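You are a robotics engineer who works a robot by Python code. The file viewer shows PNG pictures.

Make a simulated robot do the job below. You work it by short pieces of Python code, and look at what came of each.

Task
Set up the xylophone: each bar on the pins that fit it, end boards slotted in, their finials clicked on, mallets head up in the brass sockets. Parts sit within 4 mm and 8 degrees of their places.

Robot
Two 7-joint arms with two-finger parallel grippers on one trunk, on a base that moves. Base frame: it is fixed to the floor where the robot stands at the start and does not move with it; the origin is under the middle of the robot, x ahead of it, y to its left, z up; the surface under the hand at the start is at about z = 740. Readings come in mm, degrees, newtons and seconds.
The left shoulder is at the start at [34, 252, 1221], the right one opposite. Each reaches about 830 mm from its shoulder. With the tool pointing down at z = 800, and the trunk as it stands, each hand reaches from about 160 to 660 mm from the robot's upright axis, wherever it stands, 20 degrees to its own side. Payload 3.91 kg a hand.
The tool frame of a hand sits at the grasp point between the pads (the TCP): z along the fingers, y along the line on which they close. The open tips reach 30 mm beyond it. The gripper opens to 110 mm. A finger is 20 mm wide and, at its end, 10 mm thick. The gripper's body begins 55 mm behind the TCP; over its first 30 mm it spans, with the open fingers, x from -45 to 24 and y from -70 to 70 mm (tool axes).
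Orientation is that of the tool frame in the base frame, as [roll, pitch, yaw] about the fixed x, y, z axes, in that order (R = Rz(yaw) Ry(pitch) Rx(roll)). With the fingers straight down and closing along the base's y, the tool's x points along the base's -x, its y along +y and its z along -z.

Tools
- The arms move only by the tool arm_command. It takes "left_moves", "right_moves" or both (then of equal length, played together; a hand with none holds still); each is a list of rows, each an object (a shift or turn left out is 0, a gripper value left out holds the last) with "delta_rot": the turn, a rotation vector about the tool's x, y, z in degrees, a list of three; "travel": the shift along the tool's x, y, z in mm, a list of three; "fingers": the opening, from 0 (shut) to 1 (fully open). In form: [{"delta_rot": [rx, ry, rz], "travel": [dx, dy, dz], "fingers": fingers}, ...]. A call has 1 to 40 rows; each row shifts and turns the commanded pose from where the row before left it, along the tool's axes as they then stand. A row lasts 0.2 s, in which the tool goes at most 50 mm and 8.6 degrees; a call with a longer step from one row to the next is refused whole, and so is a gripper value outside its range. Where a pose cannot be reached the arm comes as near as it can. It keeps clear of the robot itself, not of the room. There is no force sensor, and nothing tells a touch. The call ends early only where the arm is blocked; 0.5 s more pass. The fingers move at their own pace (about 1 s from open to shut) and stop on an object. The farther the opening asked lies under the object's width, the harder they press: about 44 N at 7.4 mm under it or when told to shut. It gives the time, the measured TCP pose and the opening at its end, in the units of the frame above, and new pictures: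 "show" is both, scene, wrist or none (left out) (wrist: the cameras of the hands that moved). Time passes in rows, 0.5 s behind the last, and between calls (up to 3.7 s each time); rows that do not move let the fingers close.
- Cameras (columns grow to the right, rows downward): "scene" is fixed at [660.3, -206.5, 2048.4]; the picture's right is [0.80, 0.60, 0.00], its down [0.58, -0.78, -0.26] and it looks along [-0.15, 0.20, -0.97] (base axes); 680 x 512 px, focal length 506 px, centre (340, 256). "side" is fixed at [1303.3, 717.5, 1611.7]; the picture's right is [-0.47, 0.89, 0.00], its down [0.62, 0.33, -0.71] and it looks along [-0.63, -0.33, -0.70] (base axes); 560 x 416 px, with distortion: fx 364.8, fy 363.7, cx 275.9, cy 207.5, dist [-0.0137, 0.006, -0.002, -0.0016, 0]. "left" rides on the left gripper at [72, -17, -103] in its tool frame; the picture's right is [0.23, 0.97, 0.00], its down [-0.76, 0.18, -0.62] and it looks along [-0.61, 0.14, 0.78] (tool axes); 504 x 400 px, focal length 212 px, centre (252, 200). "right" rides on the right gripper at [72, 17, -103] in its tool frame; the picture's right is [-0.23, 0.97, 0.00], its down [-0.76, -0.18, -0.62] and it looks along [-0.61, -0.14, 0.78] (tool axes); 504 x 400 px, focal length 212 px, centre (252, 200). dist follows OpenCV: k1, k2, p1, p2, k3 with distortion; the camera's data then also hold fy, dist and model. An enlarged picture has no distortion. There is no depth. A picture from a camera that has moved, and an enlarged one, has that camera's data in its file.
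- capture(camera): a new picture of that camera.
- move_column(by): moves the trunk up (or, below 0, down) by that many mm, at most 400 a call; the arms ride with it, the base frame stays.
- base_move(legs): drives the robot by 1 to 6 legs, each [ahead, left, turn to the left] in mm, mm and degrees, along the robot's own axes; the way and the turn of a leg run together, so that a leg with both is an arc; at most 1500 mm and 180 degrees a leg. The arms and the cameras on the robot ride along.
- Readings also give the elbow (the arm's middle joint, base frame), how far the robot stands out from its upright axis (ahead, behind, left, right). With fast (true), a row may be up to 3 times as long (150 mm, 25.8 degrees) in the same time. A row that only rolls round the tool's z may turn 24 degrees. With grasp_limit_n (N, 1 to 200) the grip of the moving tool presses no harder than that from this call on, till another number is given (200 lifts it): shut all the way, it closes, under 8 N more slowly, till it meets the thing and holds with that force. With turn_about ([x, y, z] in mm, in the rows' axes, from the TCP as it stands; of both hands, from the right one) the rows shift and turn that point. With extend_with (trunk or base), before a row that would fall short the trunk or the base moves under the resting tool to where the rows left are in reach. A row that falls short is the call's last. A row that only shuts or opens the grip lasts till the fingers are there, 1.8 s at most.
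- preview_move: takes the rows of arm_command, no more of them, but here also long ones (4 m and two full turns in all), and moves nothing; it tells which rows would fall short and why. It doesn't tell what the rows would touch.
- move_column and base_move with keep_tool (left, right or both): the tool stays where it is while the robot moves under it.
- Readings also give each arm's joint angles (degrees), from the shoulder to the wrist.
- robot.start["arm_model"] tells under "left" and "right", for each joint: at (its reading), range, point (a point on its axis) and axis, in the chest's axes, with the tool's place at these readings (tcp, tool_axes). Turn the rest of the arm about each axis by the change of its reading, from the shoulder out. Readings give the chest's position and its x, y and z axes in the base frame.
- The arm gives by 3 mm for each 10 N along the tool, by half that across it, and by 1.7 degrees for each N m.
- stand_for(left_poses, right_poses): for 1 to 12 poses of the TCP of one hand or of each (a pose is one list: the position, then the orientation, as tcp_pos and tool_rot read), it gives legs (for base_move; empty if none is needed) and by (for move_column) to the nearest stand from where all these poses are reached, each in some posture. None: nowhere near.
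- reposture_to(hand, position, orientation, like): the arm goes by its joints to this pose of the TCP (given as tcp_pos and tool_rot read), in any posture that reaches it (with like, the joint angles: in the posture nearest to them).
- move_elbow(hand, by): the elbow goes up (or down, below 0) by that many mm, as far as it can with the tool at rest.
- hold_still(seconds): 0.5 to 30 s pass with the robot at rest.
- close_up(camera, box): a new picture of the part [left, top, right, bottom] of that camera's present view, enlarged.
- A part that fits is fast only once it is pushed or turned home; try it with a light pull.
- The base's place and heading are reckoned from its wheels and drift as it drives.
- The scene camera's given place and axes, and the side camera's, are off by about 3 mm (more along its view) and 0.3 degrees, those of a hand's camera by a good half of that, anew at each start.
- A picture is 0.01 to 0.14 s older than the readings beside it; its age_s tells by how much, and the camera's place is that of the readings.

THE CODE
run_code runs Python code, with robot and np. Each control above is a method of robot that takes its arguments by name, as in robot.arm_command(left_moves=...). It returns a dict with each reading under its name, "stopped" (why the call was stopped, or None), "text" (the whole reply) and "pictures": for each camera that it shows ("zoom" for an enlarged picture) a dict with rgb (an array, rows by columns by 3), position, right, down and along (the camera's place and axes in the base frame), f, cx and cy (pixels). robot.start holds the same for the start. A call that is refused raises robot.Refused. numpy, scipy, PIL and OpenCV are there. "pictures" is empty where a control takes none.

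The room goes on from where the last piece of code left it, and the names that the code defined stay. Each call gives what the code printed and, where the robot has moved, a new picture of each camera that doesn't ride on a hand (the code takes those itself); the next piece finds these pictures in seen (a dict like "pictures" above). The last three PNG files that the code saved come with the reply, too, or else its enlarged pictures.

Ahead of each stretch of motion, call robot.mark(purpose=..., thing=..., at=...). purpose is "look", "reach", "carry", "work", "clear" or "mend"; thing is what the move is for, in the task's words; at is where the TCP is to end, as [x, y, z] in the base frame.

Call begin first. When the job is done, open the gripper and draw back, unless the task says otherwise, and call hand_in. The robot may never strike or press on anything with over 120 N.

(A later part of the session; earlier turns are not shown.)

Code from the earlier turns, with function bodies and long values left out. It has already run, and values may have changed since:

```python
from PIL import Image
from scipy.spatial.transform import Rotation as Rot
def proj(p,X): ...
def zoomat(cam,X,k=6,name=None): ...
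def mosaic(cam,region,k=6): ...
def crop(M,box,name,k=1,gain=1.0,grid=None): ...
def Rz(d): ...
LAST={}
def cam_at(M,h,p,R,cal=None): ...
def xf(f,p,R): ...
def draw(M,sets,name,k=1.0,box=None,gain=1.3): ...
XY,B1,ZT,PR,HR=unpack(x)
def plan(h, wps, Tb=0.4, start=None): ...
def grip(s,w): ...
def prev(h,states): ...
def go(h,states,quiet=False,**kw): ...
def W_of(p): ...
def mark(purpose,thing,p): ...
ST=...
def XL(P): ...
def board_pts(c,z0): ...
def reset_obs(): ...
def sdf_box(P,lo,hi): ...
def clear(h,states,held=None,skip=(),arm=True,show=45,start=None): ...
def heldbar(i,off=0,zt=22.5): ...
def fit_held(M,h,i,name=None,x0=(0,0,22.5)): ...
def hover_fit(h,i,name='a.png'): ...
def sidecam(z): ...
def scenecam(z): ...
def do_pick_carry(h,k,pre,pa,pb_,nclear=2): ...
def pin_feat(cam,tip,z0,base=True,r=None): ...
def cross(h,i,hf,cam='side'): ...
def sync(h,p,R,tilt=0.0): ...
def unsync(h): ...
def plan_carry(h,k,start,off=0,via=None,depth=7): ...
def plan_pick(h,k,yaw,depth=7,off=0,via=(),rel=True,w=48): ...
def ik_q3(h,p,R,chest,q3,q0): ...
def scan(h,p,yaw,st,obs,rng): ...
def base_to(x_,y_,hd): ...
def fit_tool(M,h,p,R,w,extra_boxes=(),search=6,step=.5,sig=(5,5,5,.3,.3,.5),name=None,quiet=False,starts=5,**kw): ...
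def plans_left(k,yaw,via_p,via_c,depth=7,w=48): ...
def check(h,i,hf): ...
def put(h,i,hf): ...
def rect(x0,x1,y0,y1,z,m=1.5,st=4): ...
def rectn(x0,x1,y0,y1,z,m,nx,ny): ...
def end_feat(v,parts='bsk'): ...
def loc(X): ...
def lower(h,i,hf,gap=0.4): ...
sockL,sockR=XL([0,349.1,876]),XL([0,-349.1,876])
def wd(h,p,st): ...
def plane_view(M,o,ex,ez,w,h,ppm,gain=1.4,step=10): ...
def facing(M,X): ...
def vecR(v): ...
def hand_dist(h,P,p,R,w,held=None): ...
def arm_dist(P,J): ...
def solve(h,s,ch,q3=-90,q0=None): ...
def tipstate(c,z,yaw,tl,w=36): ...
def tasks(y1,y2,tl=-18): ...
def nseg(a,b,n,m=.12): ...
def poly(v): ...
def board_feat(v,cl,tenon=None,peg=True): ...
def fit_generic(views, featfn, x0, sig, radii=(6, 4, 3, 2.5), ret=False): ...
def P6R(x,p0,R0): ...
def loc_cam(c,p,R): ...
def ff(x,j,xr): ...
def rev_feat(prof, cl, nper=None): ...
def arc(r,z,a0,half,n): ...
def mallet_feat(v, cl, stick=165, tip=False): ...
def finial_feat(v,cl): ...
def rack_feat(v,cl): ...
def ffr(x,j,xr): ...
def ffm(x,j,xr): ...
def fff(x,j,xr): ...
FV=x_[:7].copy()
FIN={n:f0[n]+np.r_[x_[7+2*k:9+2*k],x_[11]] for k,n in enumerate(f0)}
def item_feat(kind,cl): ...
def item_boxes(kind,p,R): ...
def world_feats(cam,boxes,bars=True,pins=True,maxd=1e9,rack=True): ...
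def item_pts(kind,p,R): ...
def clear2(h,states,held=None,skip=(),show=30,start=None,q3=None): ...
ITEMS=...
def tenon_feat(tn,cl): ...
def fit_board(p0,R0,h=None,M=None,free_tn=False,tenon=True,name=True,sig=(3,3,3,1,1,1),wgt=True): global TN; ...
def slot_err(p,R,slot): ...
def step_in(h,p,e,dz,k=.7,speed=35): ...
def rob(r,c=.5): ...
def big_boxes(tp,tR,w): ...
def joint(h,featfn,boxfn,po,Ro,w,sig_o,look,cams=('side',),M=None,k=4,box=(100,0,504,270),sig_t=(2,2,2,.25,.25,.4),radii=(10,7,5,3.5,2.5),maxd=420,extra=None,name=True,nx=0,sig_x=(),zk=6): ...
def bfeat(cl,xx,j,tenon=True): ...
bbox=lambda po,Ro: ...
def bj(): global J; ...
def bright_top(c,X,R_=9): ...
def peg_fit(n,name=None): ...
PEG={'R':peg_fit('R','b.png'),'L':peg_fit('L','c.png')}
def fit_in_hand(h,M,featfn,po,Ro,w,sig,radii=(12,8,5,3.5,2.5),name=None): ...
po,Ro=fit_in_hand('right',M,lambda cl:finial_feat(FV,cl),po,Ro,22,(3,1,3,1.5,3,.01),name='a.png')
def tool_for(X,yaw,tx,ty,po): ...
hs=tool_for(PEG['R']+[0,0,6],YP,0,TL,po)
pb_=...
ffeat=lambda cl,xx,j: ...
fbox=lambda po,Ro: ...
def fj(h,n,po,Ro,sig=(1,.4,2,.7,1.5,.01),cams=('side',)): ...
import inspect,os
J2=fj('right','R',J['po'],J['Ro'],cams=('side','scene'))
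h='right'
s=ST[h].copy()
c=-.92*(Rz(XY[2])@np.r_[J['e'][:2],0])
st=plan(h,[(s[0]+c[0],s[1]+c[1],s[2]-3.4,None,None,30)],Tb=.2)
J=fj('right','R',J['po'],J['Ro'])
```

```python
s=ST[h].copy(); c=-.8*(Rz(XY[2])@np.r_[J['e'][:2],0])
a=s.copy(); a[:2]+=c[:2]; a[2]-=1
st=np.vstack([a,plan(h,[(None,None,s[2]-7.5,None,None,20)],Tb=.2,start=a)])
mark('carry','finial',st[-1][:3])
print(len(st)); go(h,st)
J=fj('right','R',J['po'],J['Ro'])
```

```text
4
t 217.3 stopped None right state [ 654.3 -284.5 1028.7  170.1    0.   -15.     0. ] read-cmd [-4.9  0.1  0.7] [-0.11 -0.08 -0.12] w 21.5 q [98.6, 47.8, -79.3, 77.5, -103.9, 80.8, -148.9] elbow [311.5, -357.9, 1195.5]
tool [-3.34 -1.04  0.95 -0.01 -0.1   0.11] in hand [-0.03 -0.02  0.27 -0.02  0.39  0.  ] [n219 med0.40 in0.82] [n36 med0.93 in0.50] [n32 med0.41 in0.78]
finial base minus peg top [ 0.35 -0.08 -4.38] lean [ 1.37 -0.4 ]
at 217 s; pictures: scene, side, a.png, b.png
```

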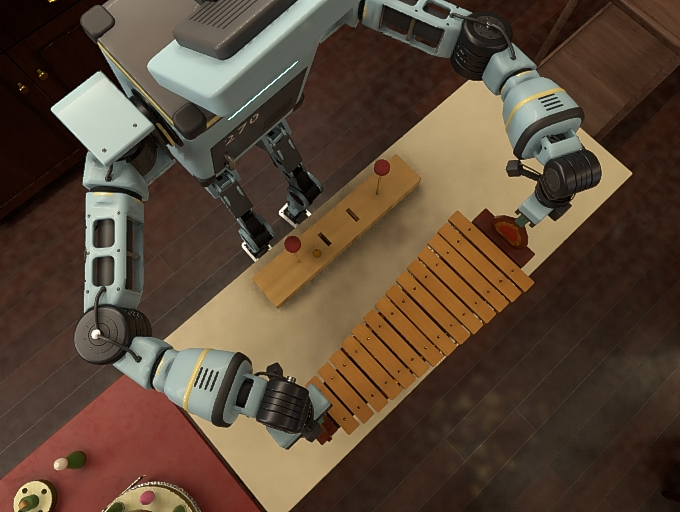

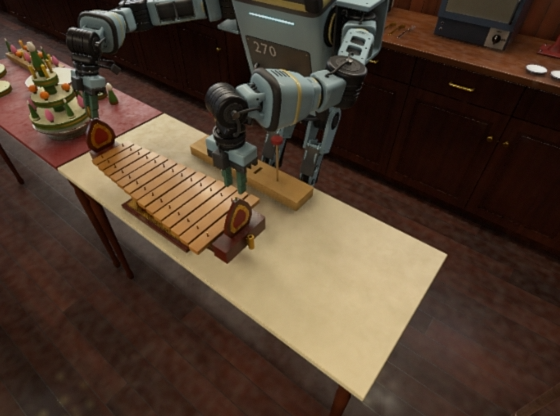

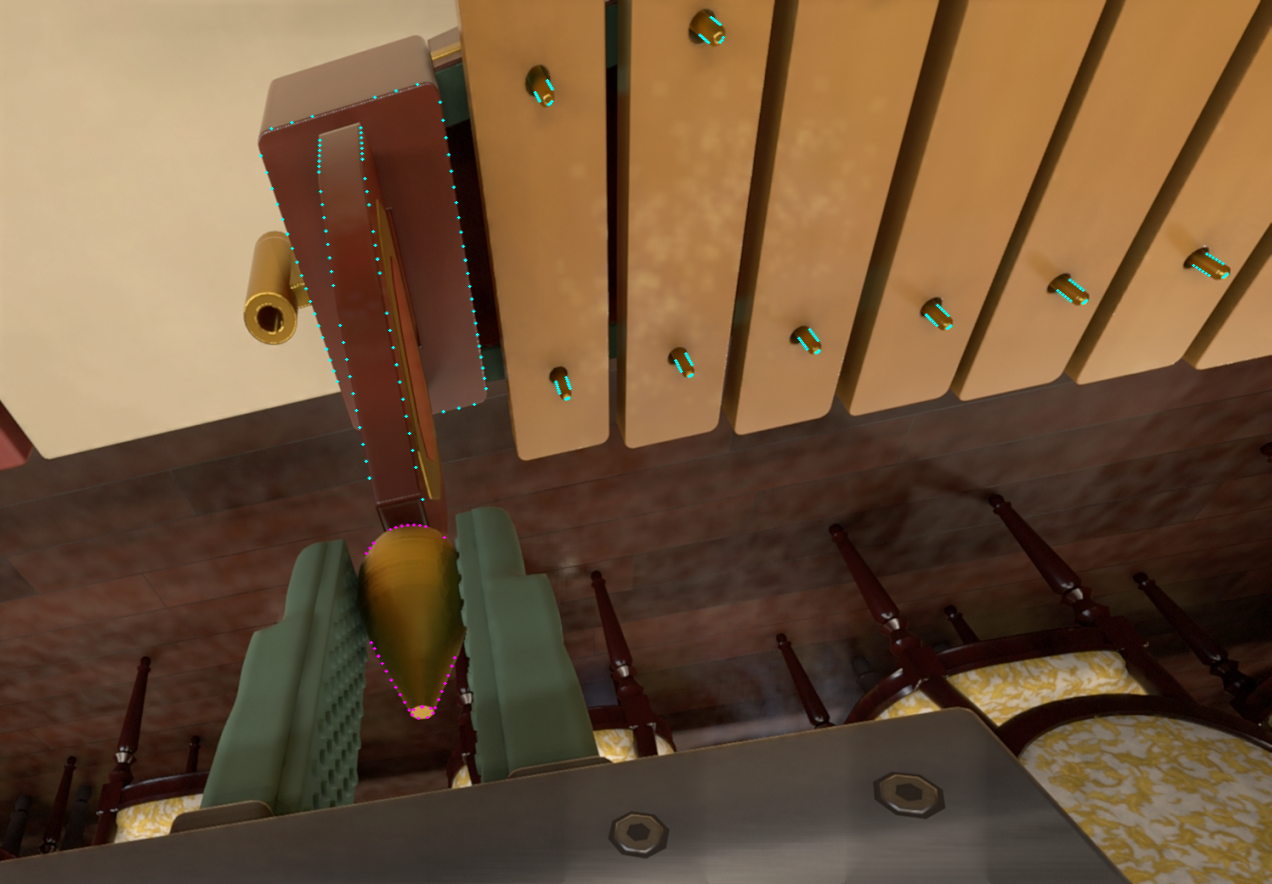

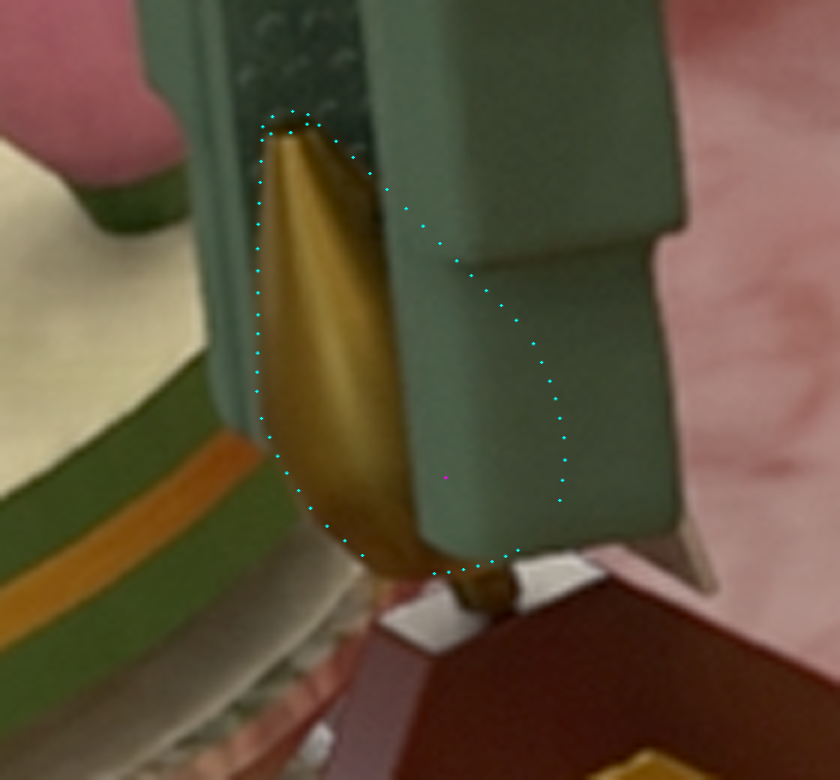

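```python
s=ST[h].copy(); zfree=s[2]
st=plan(h,[(None,None,s[2]-14.5,None,None,22)],Tb=.2)
mark('work','finial',st[-1][:3]+[0,0,6])
def go2(h,st,**k):
    try: return go(h,st,**k)
    except Exception as e: print('go:',repr(e)); 
print(len(st)); go2(h,st); print(ST[h])
J=joint(h,ffeat,fbox,J['po'],J['Ro'],22,(1,.4,2,.7,1.5,.01),PEG['R'],cams=('side',),box=(130,0,504,260),sig_t=(3,3,6,.6,.6,.4))
print((Rz(-XY[2])@(J['P']-PEG['R'])).round(2))
z=sidecam(zoomat('side',PEG['R'],6)); u,v=proj(z,PEG['R']); crop(z,[u-70,v-70,u+70,v+60],'b.png',6,1.3);
```

```text
5
t 218.5 stopped None right state [ 654.3 -284.5 1014.2  170.1    0.   -15.     0. ] read-cmd [-4.3  0.7  6.6] [-0.31 -0.66 -0.05] w 21.5 q [97.6, 47.9, -79.5, 77.9, -104.7, 79.6, -148.4] elbow [309.3, -355.2, 1191.4]
[ 654.35 -284.46 1014.24  170.1     0.    -15.      0.  ]
tool [-5.13 -1.25  7.71  0.15 -0.76 -0.05] in hand [-0.38 -0.11  0.44  0.09  0.1  -0.  ] [n217 med0.40 in0.84] [n28 med0.95 in0.50] [n33 med0.68 in0.79]
[ -0.52  -0.57 -12.35]
at 219 s; pictures: scene, side, a.png, b.png
```

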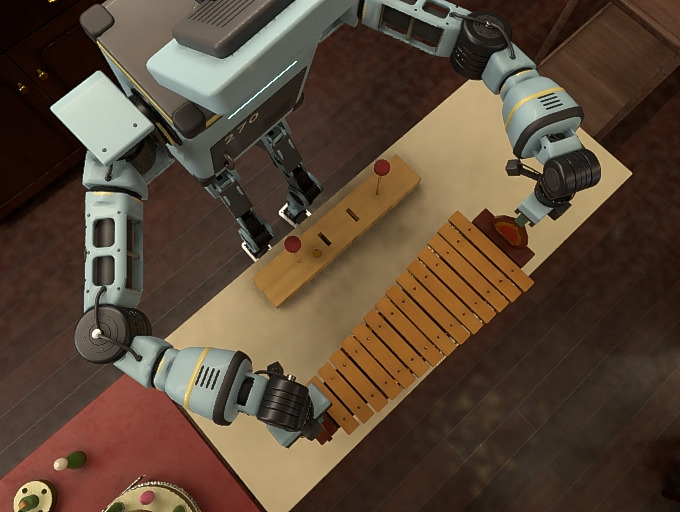

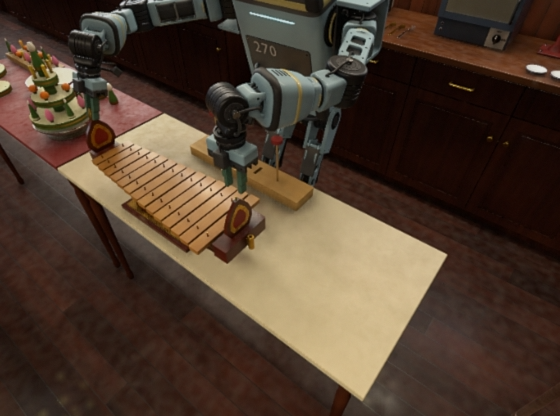

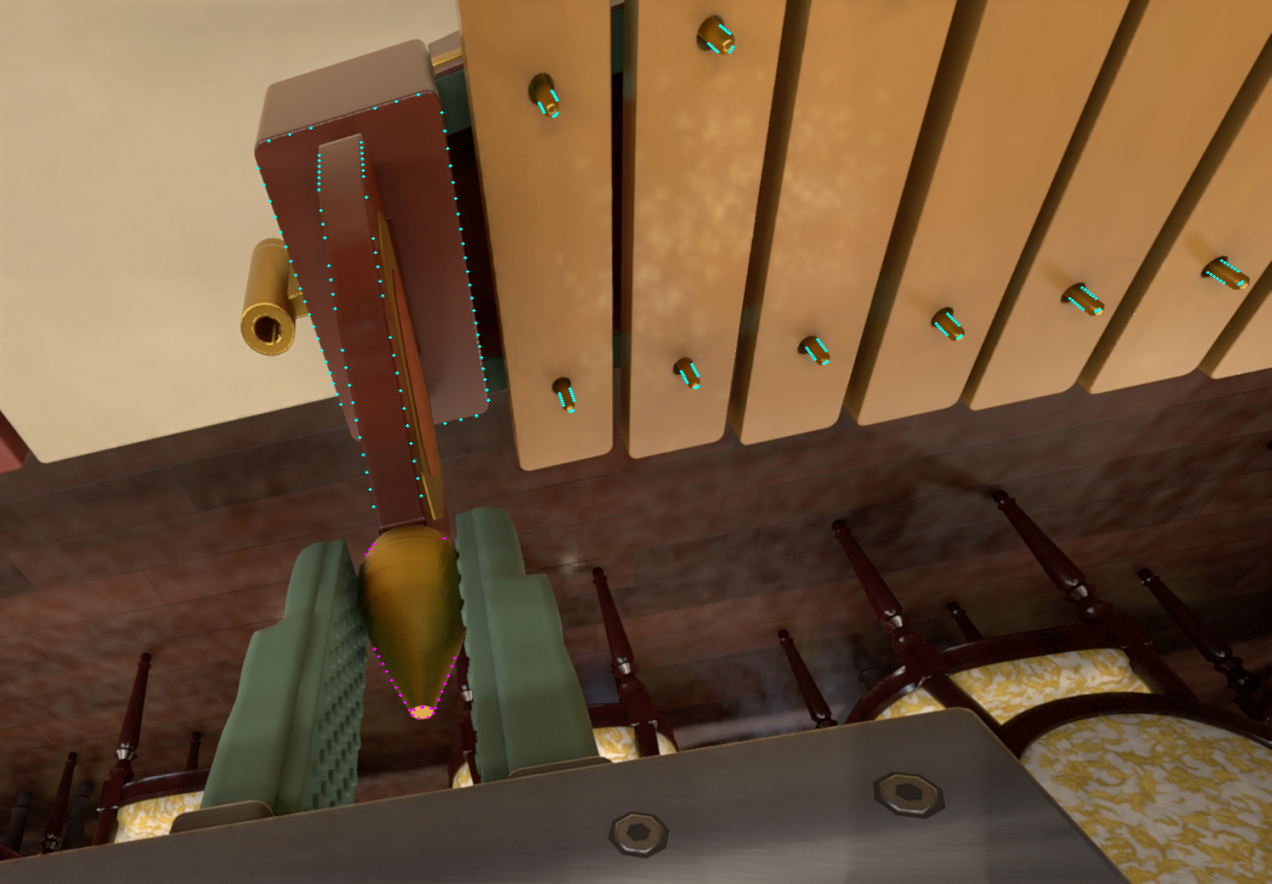

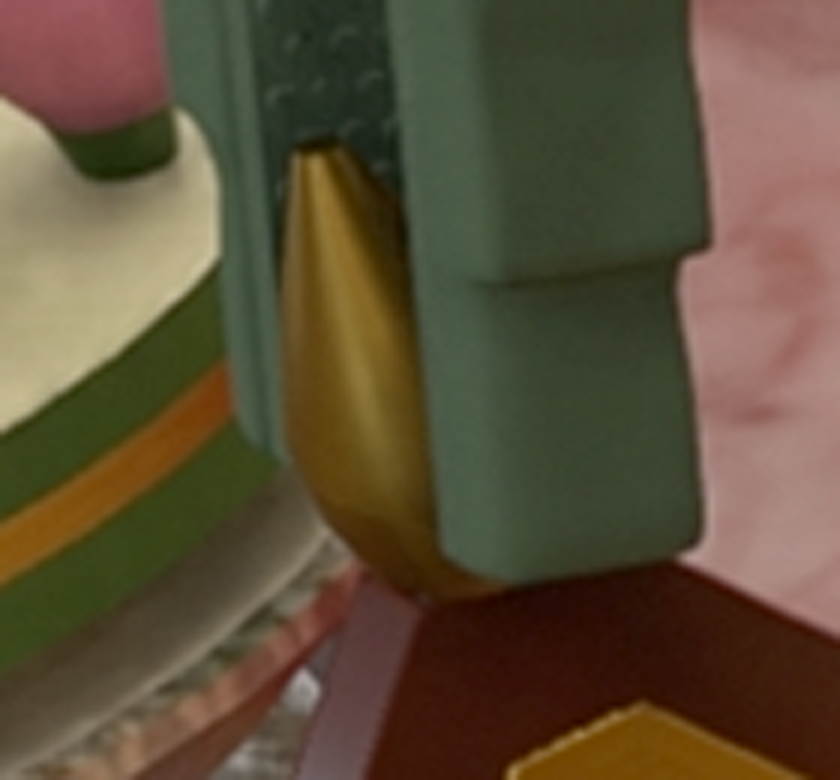

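```python
z_before=sidecam(zoomat('side',ITEMS['bR'][1]+[0,0,60],6))
s=ST[h].copy(); zpress=s[2]
st=plan(h,[(None,None,s[2]+6.8+3.5,None,None,22)],Tb=.2)
mark('work','finial',st[-1][:3])
go2(h,st)
z_after=sidecam(zoomat('side',ITEMS['bR'][1]+[0,0,60],6))
Image.fromarray(np.hstack([z_before['rgb'][:,130:430],z_after['rgb'][:,130:430]])).resize((1400,971),Image.BICUBIC).save('c.png')
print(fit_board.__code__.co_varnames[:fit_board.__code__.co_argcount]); 
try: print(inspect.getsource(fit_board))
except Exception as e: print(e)
M=mosaic(h,[130,0,504,260],k=4); crop(M,[0,0,900,1040],'a.png',1);
```

```text
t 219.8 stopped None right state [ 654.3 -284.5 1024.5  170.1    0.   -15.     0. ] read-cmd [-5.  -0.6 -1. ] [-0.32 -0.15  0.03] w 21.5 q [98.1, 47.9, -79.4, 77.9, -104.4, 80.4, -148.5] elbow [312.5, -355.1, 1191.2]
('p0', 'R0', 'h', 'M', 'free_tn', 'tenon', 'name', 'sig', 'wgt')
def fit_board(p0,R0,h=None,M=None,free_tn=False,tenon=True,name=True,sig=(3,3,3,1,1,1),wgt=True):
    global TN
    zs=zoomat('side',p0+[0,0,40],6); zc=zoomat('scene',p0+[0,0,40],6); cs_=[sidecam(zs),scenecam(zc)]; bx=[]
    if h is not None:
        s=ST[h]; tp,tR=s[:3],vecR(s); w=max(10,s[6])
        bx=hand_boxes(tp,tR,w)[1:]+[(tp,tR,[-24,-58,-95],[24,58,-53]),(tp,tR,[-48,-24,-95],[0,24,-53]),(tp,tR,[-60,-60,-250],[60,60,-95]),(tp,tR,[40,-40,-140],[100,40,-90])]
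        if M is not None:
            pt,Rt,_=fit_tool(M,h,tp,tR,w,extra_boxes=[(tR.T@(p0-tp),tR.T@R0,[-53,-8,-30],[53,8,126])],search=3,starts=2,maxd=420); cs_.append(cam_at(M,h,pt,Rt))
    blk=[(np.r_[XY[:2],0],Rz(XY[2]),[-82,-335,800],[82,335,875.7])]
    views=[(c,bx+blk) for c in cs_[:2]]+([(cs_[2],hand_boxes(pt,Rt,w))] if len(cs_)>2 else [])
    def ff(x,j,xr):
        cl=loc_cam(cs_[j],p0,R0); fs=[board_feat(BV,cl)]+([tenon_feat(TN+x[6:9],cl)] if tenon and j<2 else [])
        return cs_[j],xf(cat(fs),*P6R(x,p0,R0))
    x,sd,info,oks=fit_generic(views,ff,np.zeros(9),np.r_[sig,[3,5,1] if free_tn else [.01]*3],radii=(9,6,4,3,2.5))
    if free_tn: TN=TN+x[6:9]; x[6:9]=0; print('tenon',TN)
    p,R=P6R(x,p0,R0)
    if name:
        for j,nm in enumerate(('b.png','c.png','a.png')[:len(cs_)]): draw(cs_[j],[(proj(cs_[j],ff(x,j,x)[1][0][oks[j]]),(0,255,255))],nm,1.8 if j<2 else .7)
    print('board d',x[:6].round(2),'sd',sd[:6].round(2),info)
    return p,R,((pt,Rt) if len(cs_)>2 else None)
at 220 s; pictures: scene, side, c.png, a.png
```

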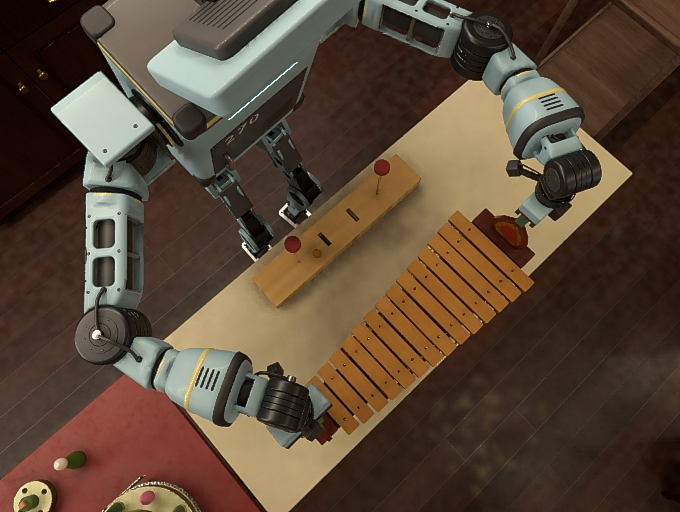

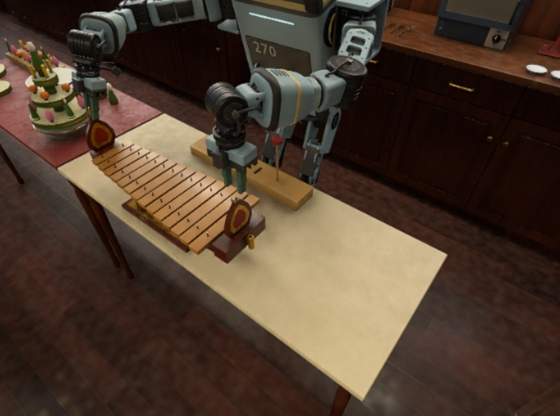

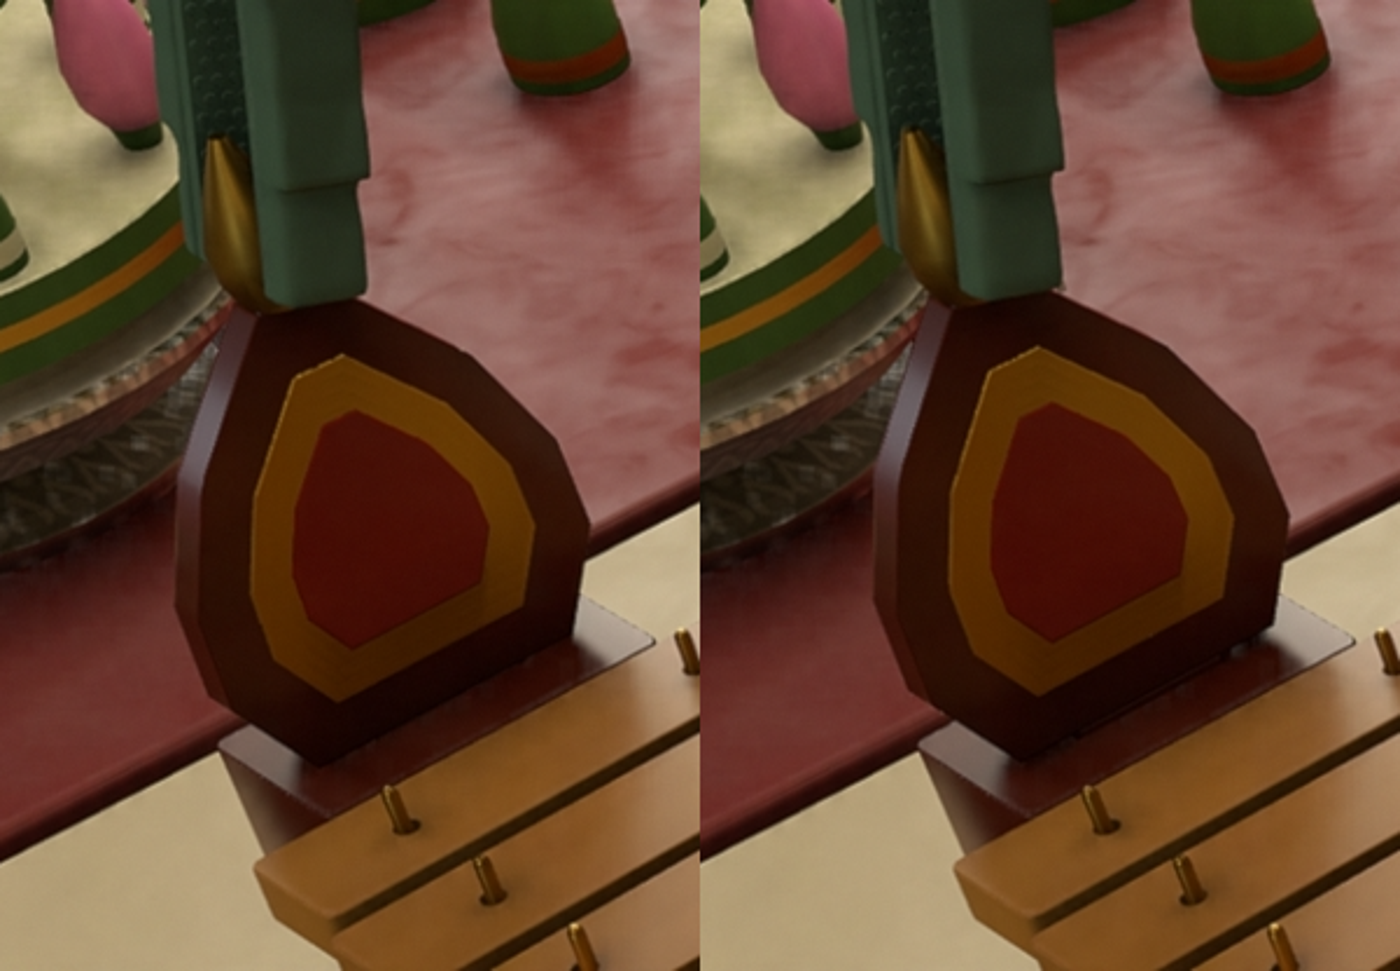

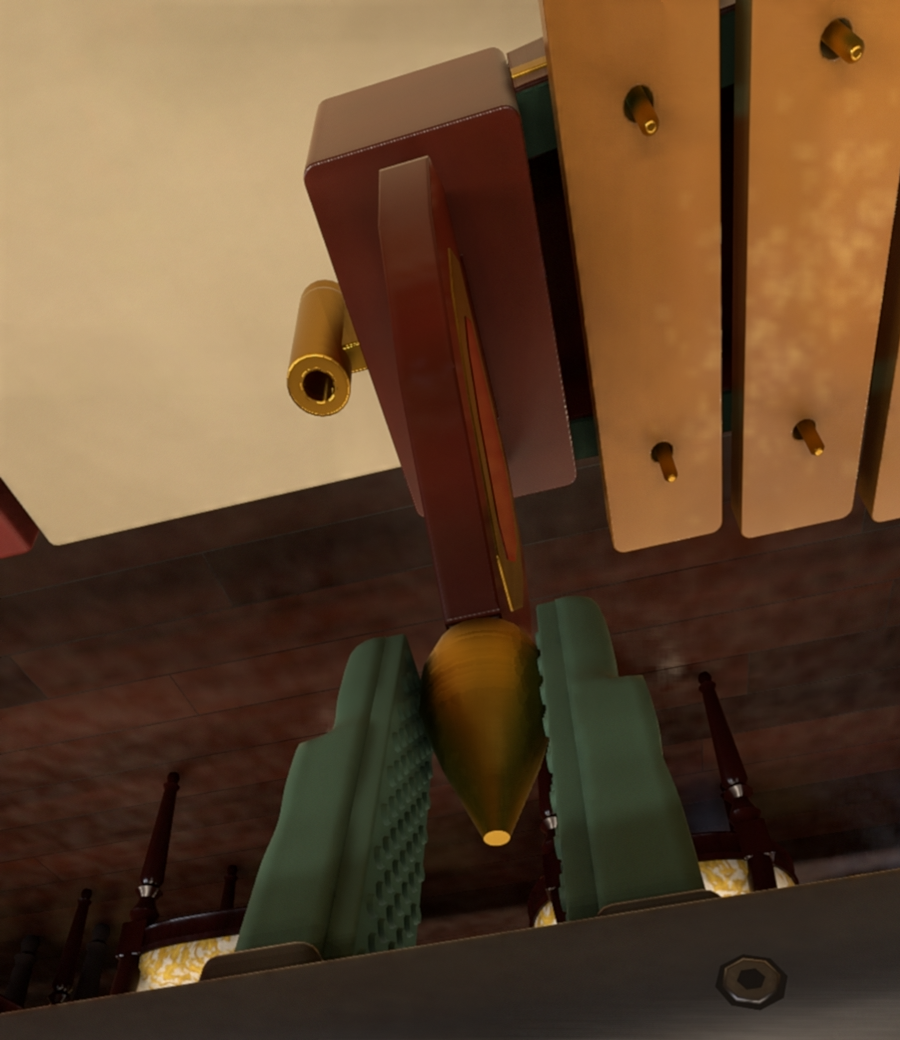

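```python
ch=(W_of(LAST['chest position']),np.array(LAST['chest axes']).T)
print(LAST['right_joint angles'],LAST['left_joint angles'])
print([ (j['range']) for j in robot.start['arm_model']['right']['joints']] if 'joints' in robot.start['arm_model']['right'] else robot.start['arm_model']['right'].keys())
def headstate(top,yaw,tl,w,dz=0,along=22):
    s=np.r_[top[:2],top[2]-6+dz,yaw,0,tl,w]; s[:3]-=along*vecR(s)[:,2]; return s
for hh,n,sk,yaws in(('right','mR',sockR,(90,110,125,150,170)),('left','mL',sockL,(270,250,215,190,170))):
    top=ITEMS[n][1]; q3=LAST[hh+'_joint angles'][2]
    for yaw in yaws:
        out=[]
        for tl in(0,-10,10):
            r=[]
            for s in(headstate(top,yaw,tl,50),headstate(top,yaw,tl,50,45),headstate(np.r_[sk[:2],1085],yaw,tl,50)):
                q,m,_=solve(hh,s,ch,q3); r.append('%.0f'%m)
            out.append('tl%d:'%tl+'/'.join(r))
        print(hh,yaw,out,np.round(q))
```

```text
[98.1, 47.9, -79.4, 77.9, -104.4, 80.4, -148.5] [103.9, 25.4, -78.4, 52.0, 81.5, -96.9, 24.3]
dict_keys(['at', 'range', 'point', 'axis', 'slides', 'tcp', 'tool_axes'])
right 90 ['tl0:10/9/15', 'tl-10:3/4/13', 'tl10:9/8/15'] [109.  37. -79.  42. -88. 100. -92.]
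right 110 ['tl0:10/9/15', 'tl-10:3/4/16', 'tl10:11/10/11'] [ 109.   33.  -79.   34.  -90.  104. -116.]
right 125 ['tl0:10/9/15', 'tl-10:4/5/18', 'tl10:13/12/9'] [ 110.   29.  -79.   27.  -92.  106. -133.]
right 150 ['tl0:10/9/15', 'tl-10:6/5/22', 'tl10:16/15/8'] [ 111.   24.  -79.   19.  -97.  107. -162.]
right 170 ['tl0:10/9/6', 'tl-10:4/3/13', 'tl10:17/16/-9'] [ 111.   23.  -79.   20. -100.  108. -181.]
left 270 ['tl0:-13/-15/15', 'tl-10:-16/-19/10', 'tl10:-9/-11/19'] [108.  29. -78.  46.  92. -96. 116.]
left 250 ['tl0:7/5/15', 'tl-10:2/-1/13', 'tl10:11/9/16'] [109.  25. -78.  38.  92. -99.  92.]
left 215 ['tl0:11/10/15', 'tl-10:7/7/17', 'tl10:15/14/10'] [ 111.   14.  -78.   16.   86. -105.   46.]
left 190 ['tl0:11/10/15', 'tl-10:5/4/21', 'tl10:17/16/-99'] [ 112.    6.  -78.    3.   80. -106.   15.]
left 170 ['tl0:11/10/15', 'tl-10:4/3/23', 'tl10:17/16/-99'] [ 112.    5.  -78.    2.   77. -106.   -5.]
at 220 s; pictures: none, as the robot has not moved
```

```python
import io,contextlib
def quiet(f,*a,**k):
    with contextlib.redirect_stdout(io.StringIO()): return f(*a,**k)
for q3 in(-78,-100,-115):
  for yaw in(70,110,140,170,200,230):
    out=[]
    for tl in(-15,0):
        s=tipstate(FIN['fin2'],787,yaw,tl); a=s.copy(); a[2]+=40
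        res=quiet(clear2,'left',np.array([s]),skip=('f2','other','rack'),start=a,q3=q3)
        q,m,_=solve('left',s,ch,q3)
        dR=min([v[0] for k,v in res.items() if k[0]=='mR']); oth=min([(v[0],k) for k,v in res.items() if k[0]!='mR'])
        out.append('tl%d m%.0f mR %.0f oth %.0f %s'%(tl,m,dR,oth[0],oth[1]))
    print(q3,yaw,' | '.join(out))
```

```text
-78 70 tl-15 m32 mR 16 oth -33 ('mL', 'arm') | tl0 m16 mR -11 oth -28 ('mL', 'arm')
-78 110 tl-15 m28 mR 8 oth -29 ('mL', 'arm') | tl0 m16 mR -6 oth -28 ('mL', 'arm')
-78 140 tl-15 m21 mR -1 oth -10 ('mL', 'arm') | tl0 m16 mR -8 oth -28 ('mL', 'arm')
-78 170 tl-15 m14 mR -10 oth -10 ('mL', 'arm') | tl0 m16 mR -8 oth -28 ('mL', 'arm')
-78 200 tl-15 m7 mR -13 oth -20 ('mL', 'arm') | tl0 m16 mR -4 oth -28 ('mL', 'arm')
-78 230 tl-15 m4 mR -12 oth -29 ('mL', 'arm') | tl0 m16 mR -12 oth -28 ('mL', 'arm')
-100 70 tl-15 m33 mR 16 oth 10 ('mL', 'arm') | tl0 m24 mR -11 oth 37 ('mL', 'arm')
-100 110 tl-15 m33 mR 8 oth 2 ('mL', 'arm') | tl0 m24 mR -6 oth 37 ('mL', 'arm')
-100 140 tl-15 m29 mR -1 oth 6 ('mL', 'arm') | tl0 m24 mR -8 oth 37 ('mL', 'arm')
-100 170 tl-15 m24 mR -10 oth 13 ('mL', 'arm') | tl0 m24 mR -8 oth 37 ('mL', 'arm')
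-100 200 tl-15 m19 mR -13 oth 5 ('mL', 'arm') | tl0 m24 mR -4 oth 37 ('mL', 'arm')
-100 230 tl-15 m16 mR -12 oth 10 ('mL', 'arm') | tl0 m19 mR -12 oth 37 ('mL', 'arm')
-115 70 tl-15 m29 mR 16 oth 43 ('mL', 'arm') | tl0 m19 mR -11 oth 79 ('mL', 'arm')
-115 110 tl-15 m28 mR 8 oth 38 ('mL', 'arm') | tl0 m19 mR -6 oth 79 ('mL', 'arm')
-115 140 tl-15 m24 mR -1 oth 46 ('mL', 'arm') | tl0 m19 mR -8 oth 79 ('mL', 'arm')
-115 170 tl-15 m19 mR -10 oth 65 ('mL', 'arm') | tl0 m19 mR -8 oth 79 ('mL', 'arm')
-115 200 tl-15 m14 mR -13 oth 75 ('mL', 'arm') | tl0 m19 mR -4 oth 79 ('mL', 'arm')
-115 230 tl-15 m9 mR -12 oth 80 ('mL', 'arm') | tl0 m13 mR -12 oth 79 ('mL', 'arm')
at 220 s; pictures: none, as the robot has not moved
```

```python
h='right'; s=ST[h].copy()
dn=plan(h,[(None,None,zpress+6.8-1.5,None,None,22)],Tb=.2)
op=grip(dn[-1],40)
print(dn.round(1),np.array(op).round(1))
ITEMS['f1']=('f',np.array([659.7,-287.1,987.7]),np.eye(3))
top=ITEMS['mR'][1]; YM={'right':125,'left':215}
hov=headstate(top,YM[h],0,58,dz=28)+[2,1,0,0,0,0,0]
o=np.array(op)[-1]
tr=plan(h,[(s[0]-16,s[1]+2,1072,None,None,150),(470,-105,1045,137,58,300,(0,-3)),(hov[0],hov[1],hov[2],YM[h],58,200,(0,0))],Tb=.4,start=o)
print(len(tr),hov); clear2(h,tr,start=o,show=60); prev(h,np.vstack([dn,op,tr]))
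```

```text
[[ 654.3 -284.5 1023.3  170.1    0.   -15.     0. ]
 [ 654.3 -284.5 1020.8  170.1    0.   -15.     0. ]
 [ 654.3 -284.5 1019.5  170.1    0.   -15.     0. ]] [[ 654.3 -284.5 1019.5  170.1    0.   -15.    40. ]]
12 [386.86  -9.31 998.14 125.     0.     0.    58.  ]
clear(12 rows, joint margin 10@12): f1/fing 7@0; bR/fing 13@0; mR/fing 16@12; f1/body 47@0
preview 16 every row is in reach
at 220 s; pictures: scene, side
```

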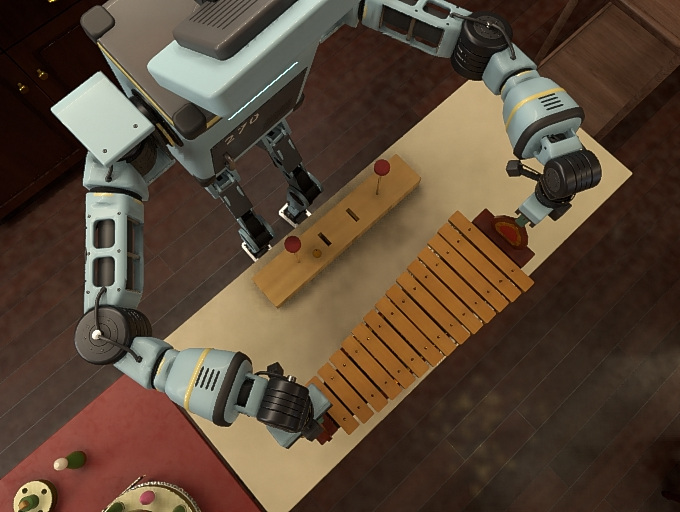

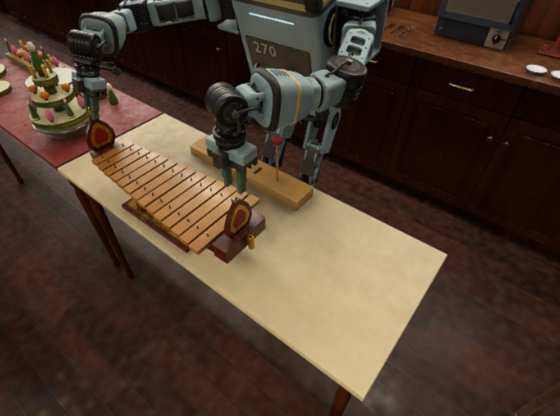

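```python
hov=headstate(top,YM[h],0,58,dz=28)
up=plan(h,[(s[0]-22,s[1]+4,1066,None,None,170)],Tb=.3,start=o)
tr=plan(h,[(480,-115,1040,137,58,300,(0,-3)),(hov[0],hov[1],hov[2],YM[h],58,200,(0,0))],Tb=.4,start=up[-1])
clear2(h,np.vstack([up,tr]),start=o,show=60)
mark('work','finial',dn[-1][:3]); go(h,dn)
mark('clear','finial',up[-1][:3]); go(h,np.vstack([op,up]))
mark('reach','mallet',headstate(top,YM[h],0,58)[:3]); go(h,tr)
M=mosaic(h,[0,0,504,330],k=3)
pt,Rt,info=fit_tool(M,h,ST[h][:3],vecR(ST[h]),58,search=4,starts=3,name='a.png')
print(pt-ST[h][:3],np.degrees(Rot.from_matrix(Rt@vecR(ST[h]).T).as_rotvec()))
z=sidecam(zoomat('side',ITEMS['bR'][1]+[0,0,75],6)); crop(z,[100,0,460,416],'b.png',2.2,1.2);
```

```text
clear(14 rows, joint margin 10@14): f1/fing 7@1; bR/fing 13@0; mR/fing 17@14; f1/body 47@0
t 220.6 stopped None right state [ 654.3 -284.5 1019.5  170.1    0.   -15.     0. ] read-cmd [-5.9  0.7  1.9] [-0.4  -0.64  0.02] w 21.5 q [97.7, 48.1, -79.4, 78.3, -104.8, 79.8, -148.2] elbow [308.4, -356.7, 1189.6]
t 222.5 stopped None right state [ 632.3 -280.5 1066.   170.1    0.   -15.    40. ] read-cmd [-5.4 -1.4  0.5] [ 0.14 -0.33  0.06] w 40.4 q [101.1, 51.5, -77.6, 84.7, -102.5, 85.3, -145.8] elbow [295.4, -370.8, 1206.7]
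Traceback (most recent call last):
  File "code104", line 7, in <module>
    mark('reach','mallet',headstate(top,YM[h],0,58)[:3]); go(h,tr)
                                                          ~~^^^^^^
Refused: row 3 steps farther than a row can; nothing moved
at 222 s; pictures: scene, side
```

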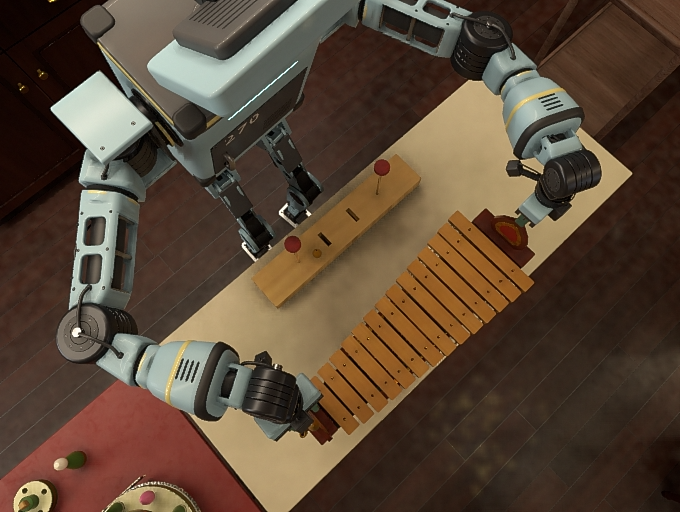

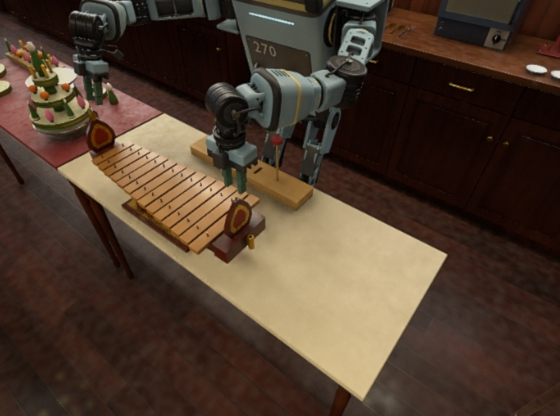

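```python
print(ST[h],LAST['right_tcp_pos'])
M=mosaic(h,[60,0,504,260],k=5)
pt,Rt,info=fit_tool(M,h,ST[h][:3],vecR(ST[h]),40,search=4,starts=3,name='a.png')
print(pt-ST[h][:3],np.degrees(Rot.from_matrix(Rt@vecR(ST[h]).T).as_rotvec()))
camS=cam_at(M,h,pt,Rt); MS=M
u,v=proj(camS,np.r_[sockR[:2],876]); 
def ring(c,r,n=24): a=np.linspace(0,2*np.pi,n,endpoint=False); return np.c_[c[0]+r*np.cos(a),c[1]+r*np.sin(a),np.full(n,c[2])]
draw(M,[(proj(camS,ring(np.r_[sockR[:2],876],4.15)),(0,255,255)),(proj(camS,ring(np.r_[sockR[:2],876],8.5)),(0,255,255))],'c.png',5,[u-90,v-120,u+90,v+60])
z=sidecam(zoomat('side',ITEMS['bR'][1]+[0,0,75],6)); crop(z,[100,0,460,416],'b.png',2.2,1.2); print(sockR,sockL)
```

```text
[ 632.35 -280.46 1066.    170.1     0.    -15.     40.  ] [632.6, -278.8, 1065.2]
tool fit d [-5.08 -1.15  1.11  0.24 -0.52 -0.08] n 299 of 304 med 0.47 in1px 0.73 sd [0.2  0.09 0.12 0.03 0.06 0.02] scores [9.4, 9.4, 9.3, 5.6]
[-5.08 -1.15  1.11] [ 0.24 -0.52 -0.08]
[ 652.57 -325.36  876.  ] [772.66 362.43 876.  ]
at 222 s; pictures: a.png, c.png, b.png
```

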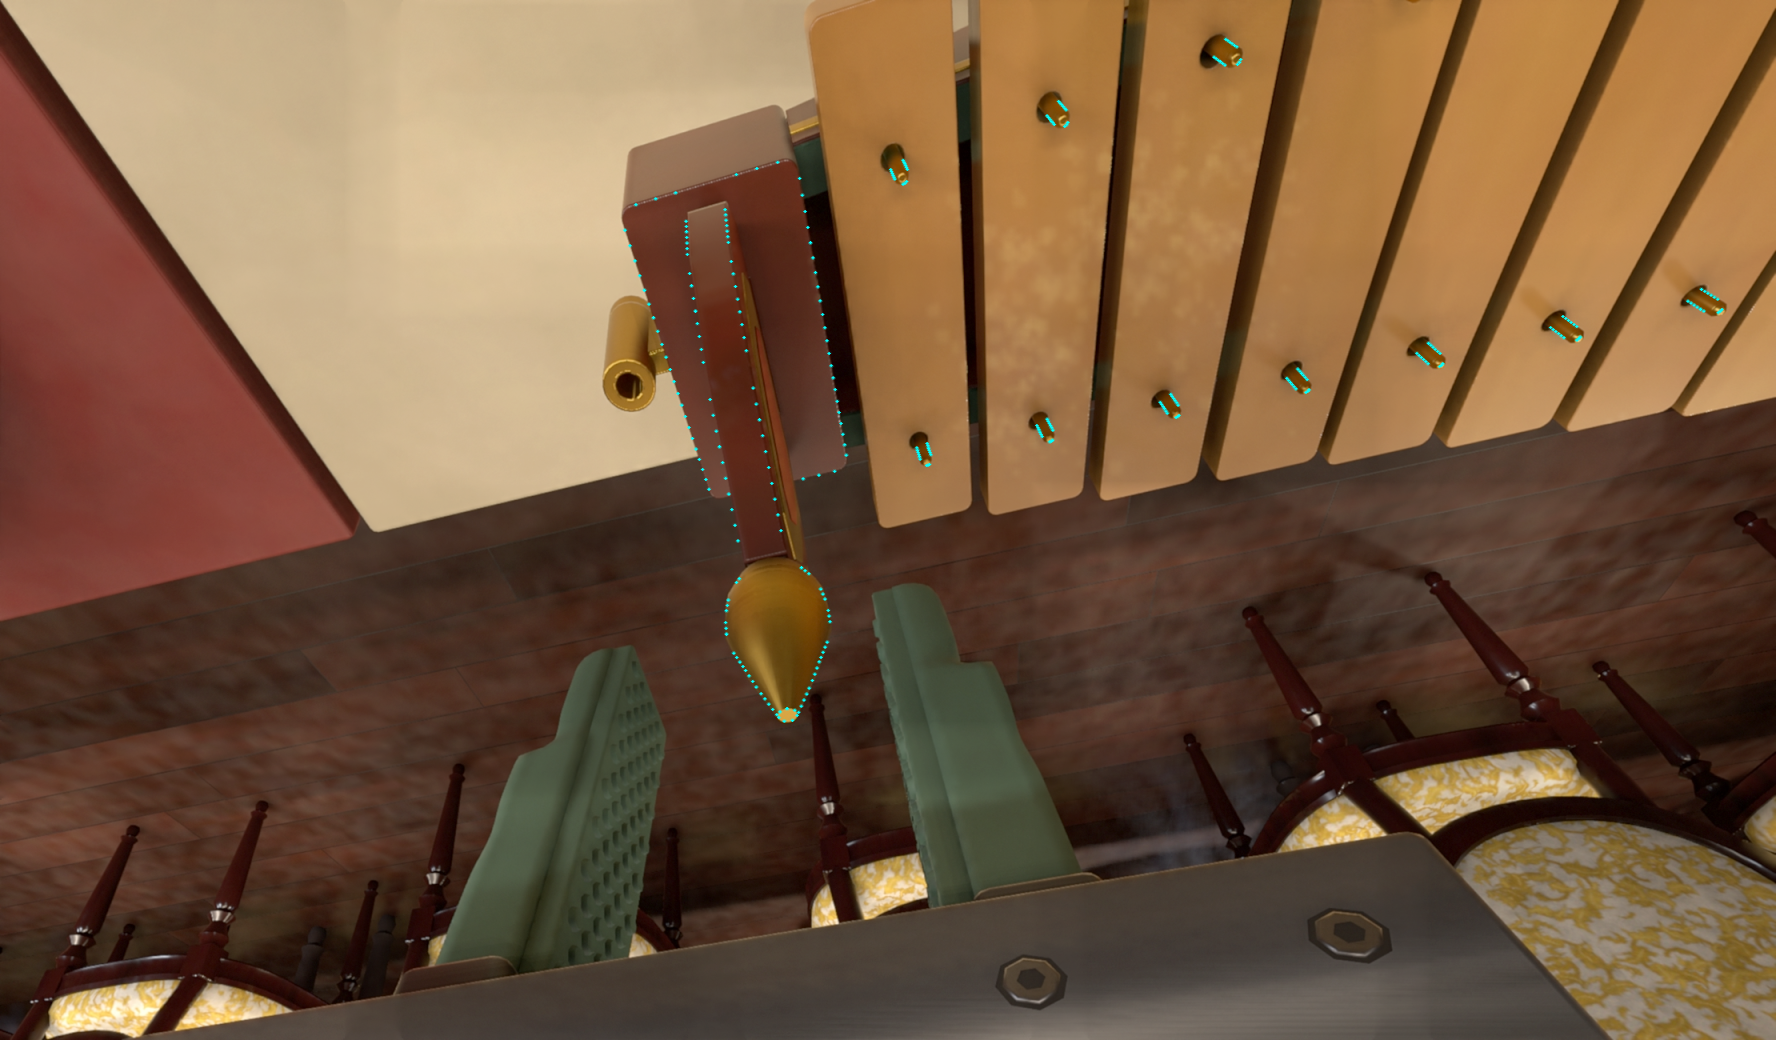

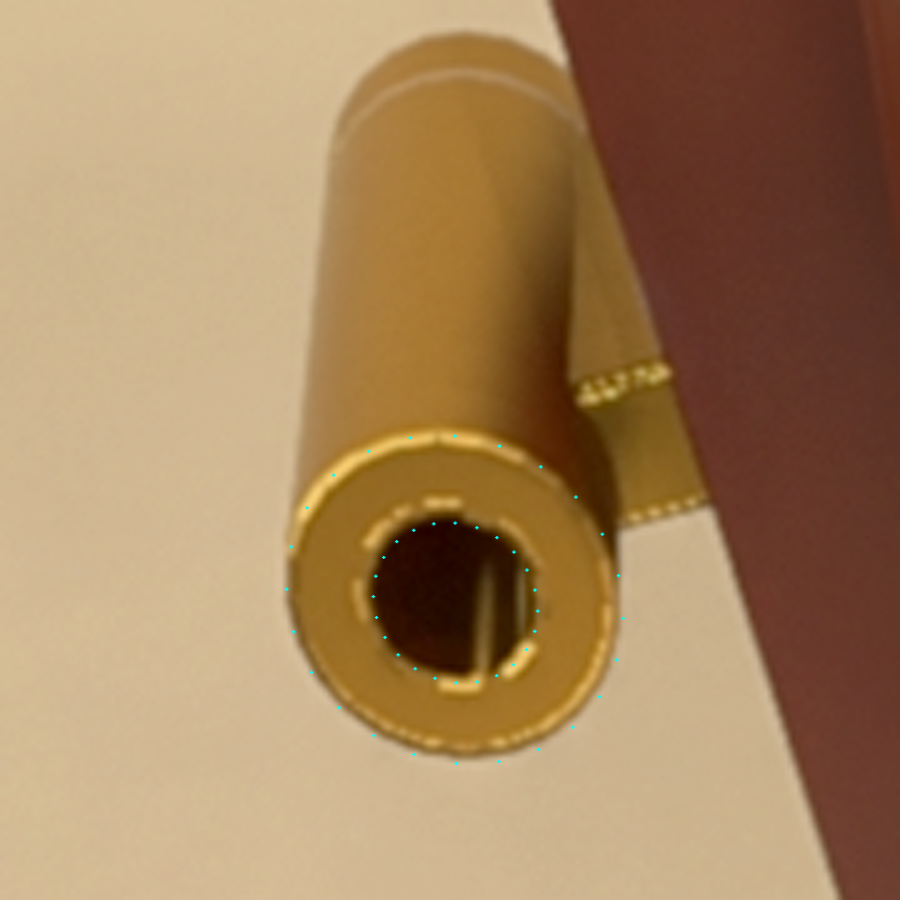

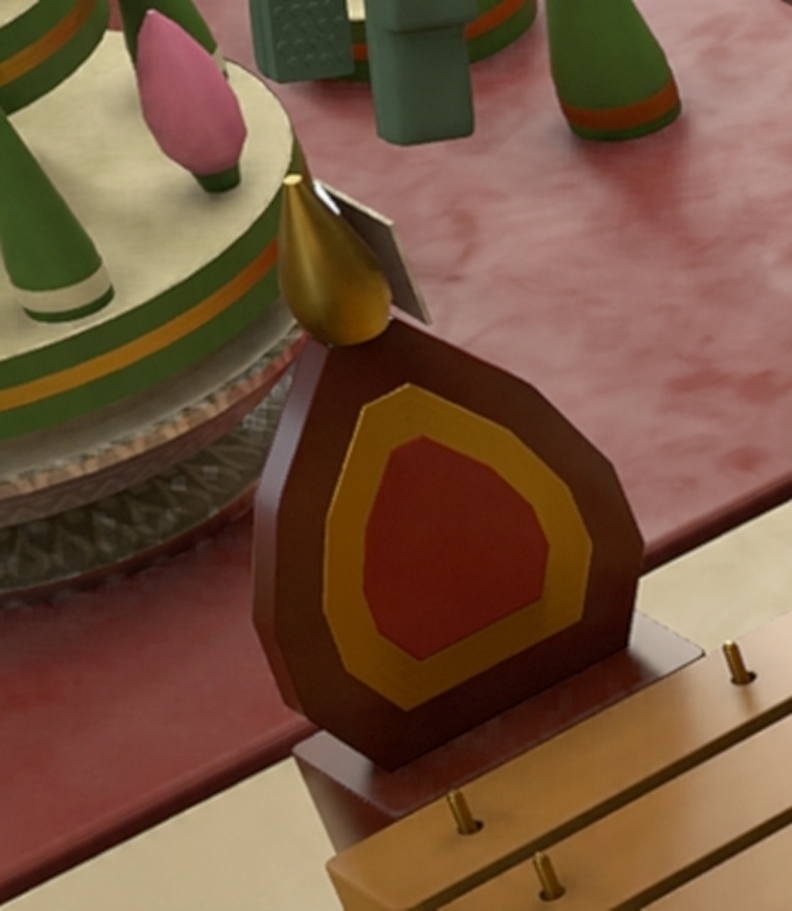

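```python
tr=plan(h,[(480,-115,1040,137,58,225,(0,-3)),(hov[0],hov[1],hov[2],YM[h],58,200,(0,0))],Tb=.4)
clear2(h,tr,show=40); prev(h,tr)
mark('reach','mallet',headstate(top,YM[h],0,58)[:3]); go(h,tr)
M=mosaic(h,[0,0,504,330],k=3)
pt,Rt,info=fit_tool(M,h,ST[h][:3],vecR(ST[h]),58,search=4,starts=3,name='a.png')
print(pt-ST[h][:3],np.degrees(Rot.from_matrix(Rt@vecR(ST[h]).T).as_rotvec()))
```

```text
clear(11 rows, joint margin 9@11): mR/fing 17@11; f1/fing 19@0
preview 11 every row is in reach
t 225.0 stopped None right state [384.9 -10.3 998.1 125.    0.    0.   58. ] read-cmd [-5.1 -0.3 -1.9] [ 0.09 -0.3  -0.1 ] w 58.0 q [91.3, 37.7, -82.7, 135.3, -100.0, 96.8, -36.9] elbow [347.3, -316.3, 1154.2]
tool fit d [-2.57 -0.41 -0.13 -0.07 -0.21 -0.04] n 171 of 172 med 0.29 in1px 0.95 sd [0.09 0.15 0.22 0.05 0.03 0.03] scores [10.2, 10.2, 10.2, 10.2]
[-2.57 -0.41 -0.13] [-0.07 -0.21 -0.04]
at 225 s; pictures: scene, side, a.png
```

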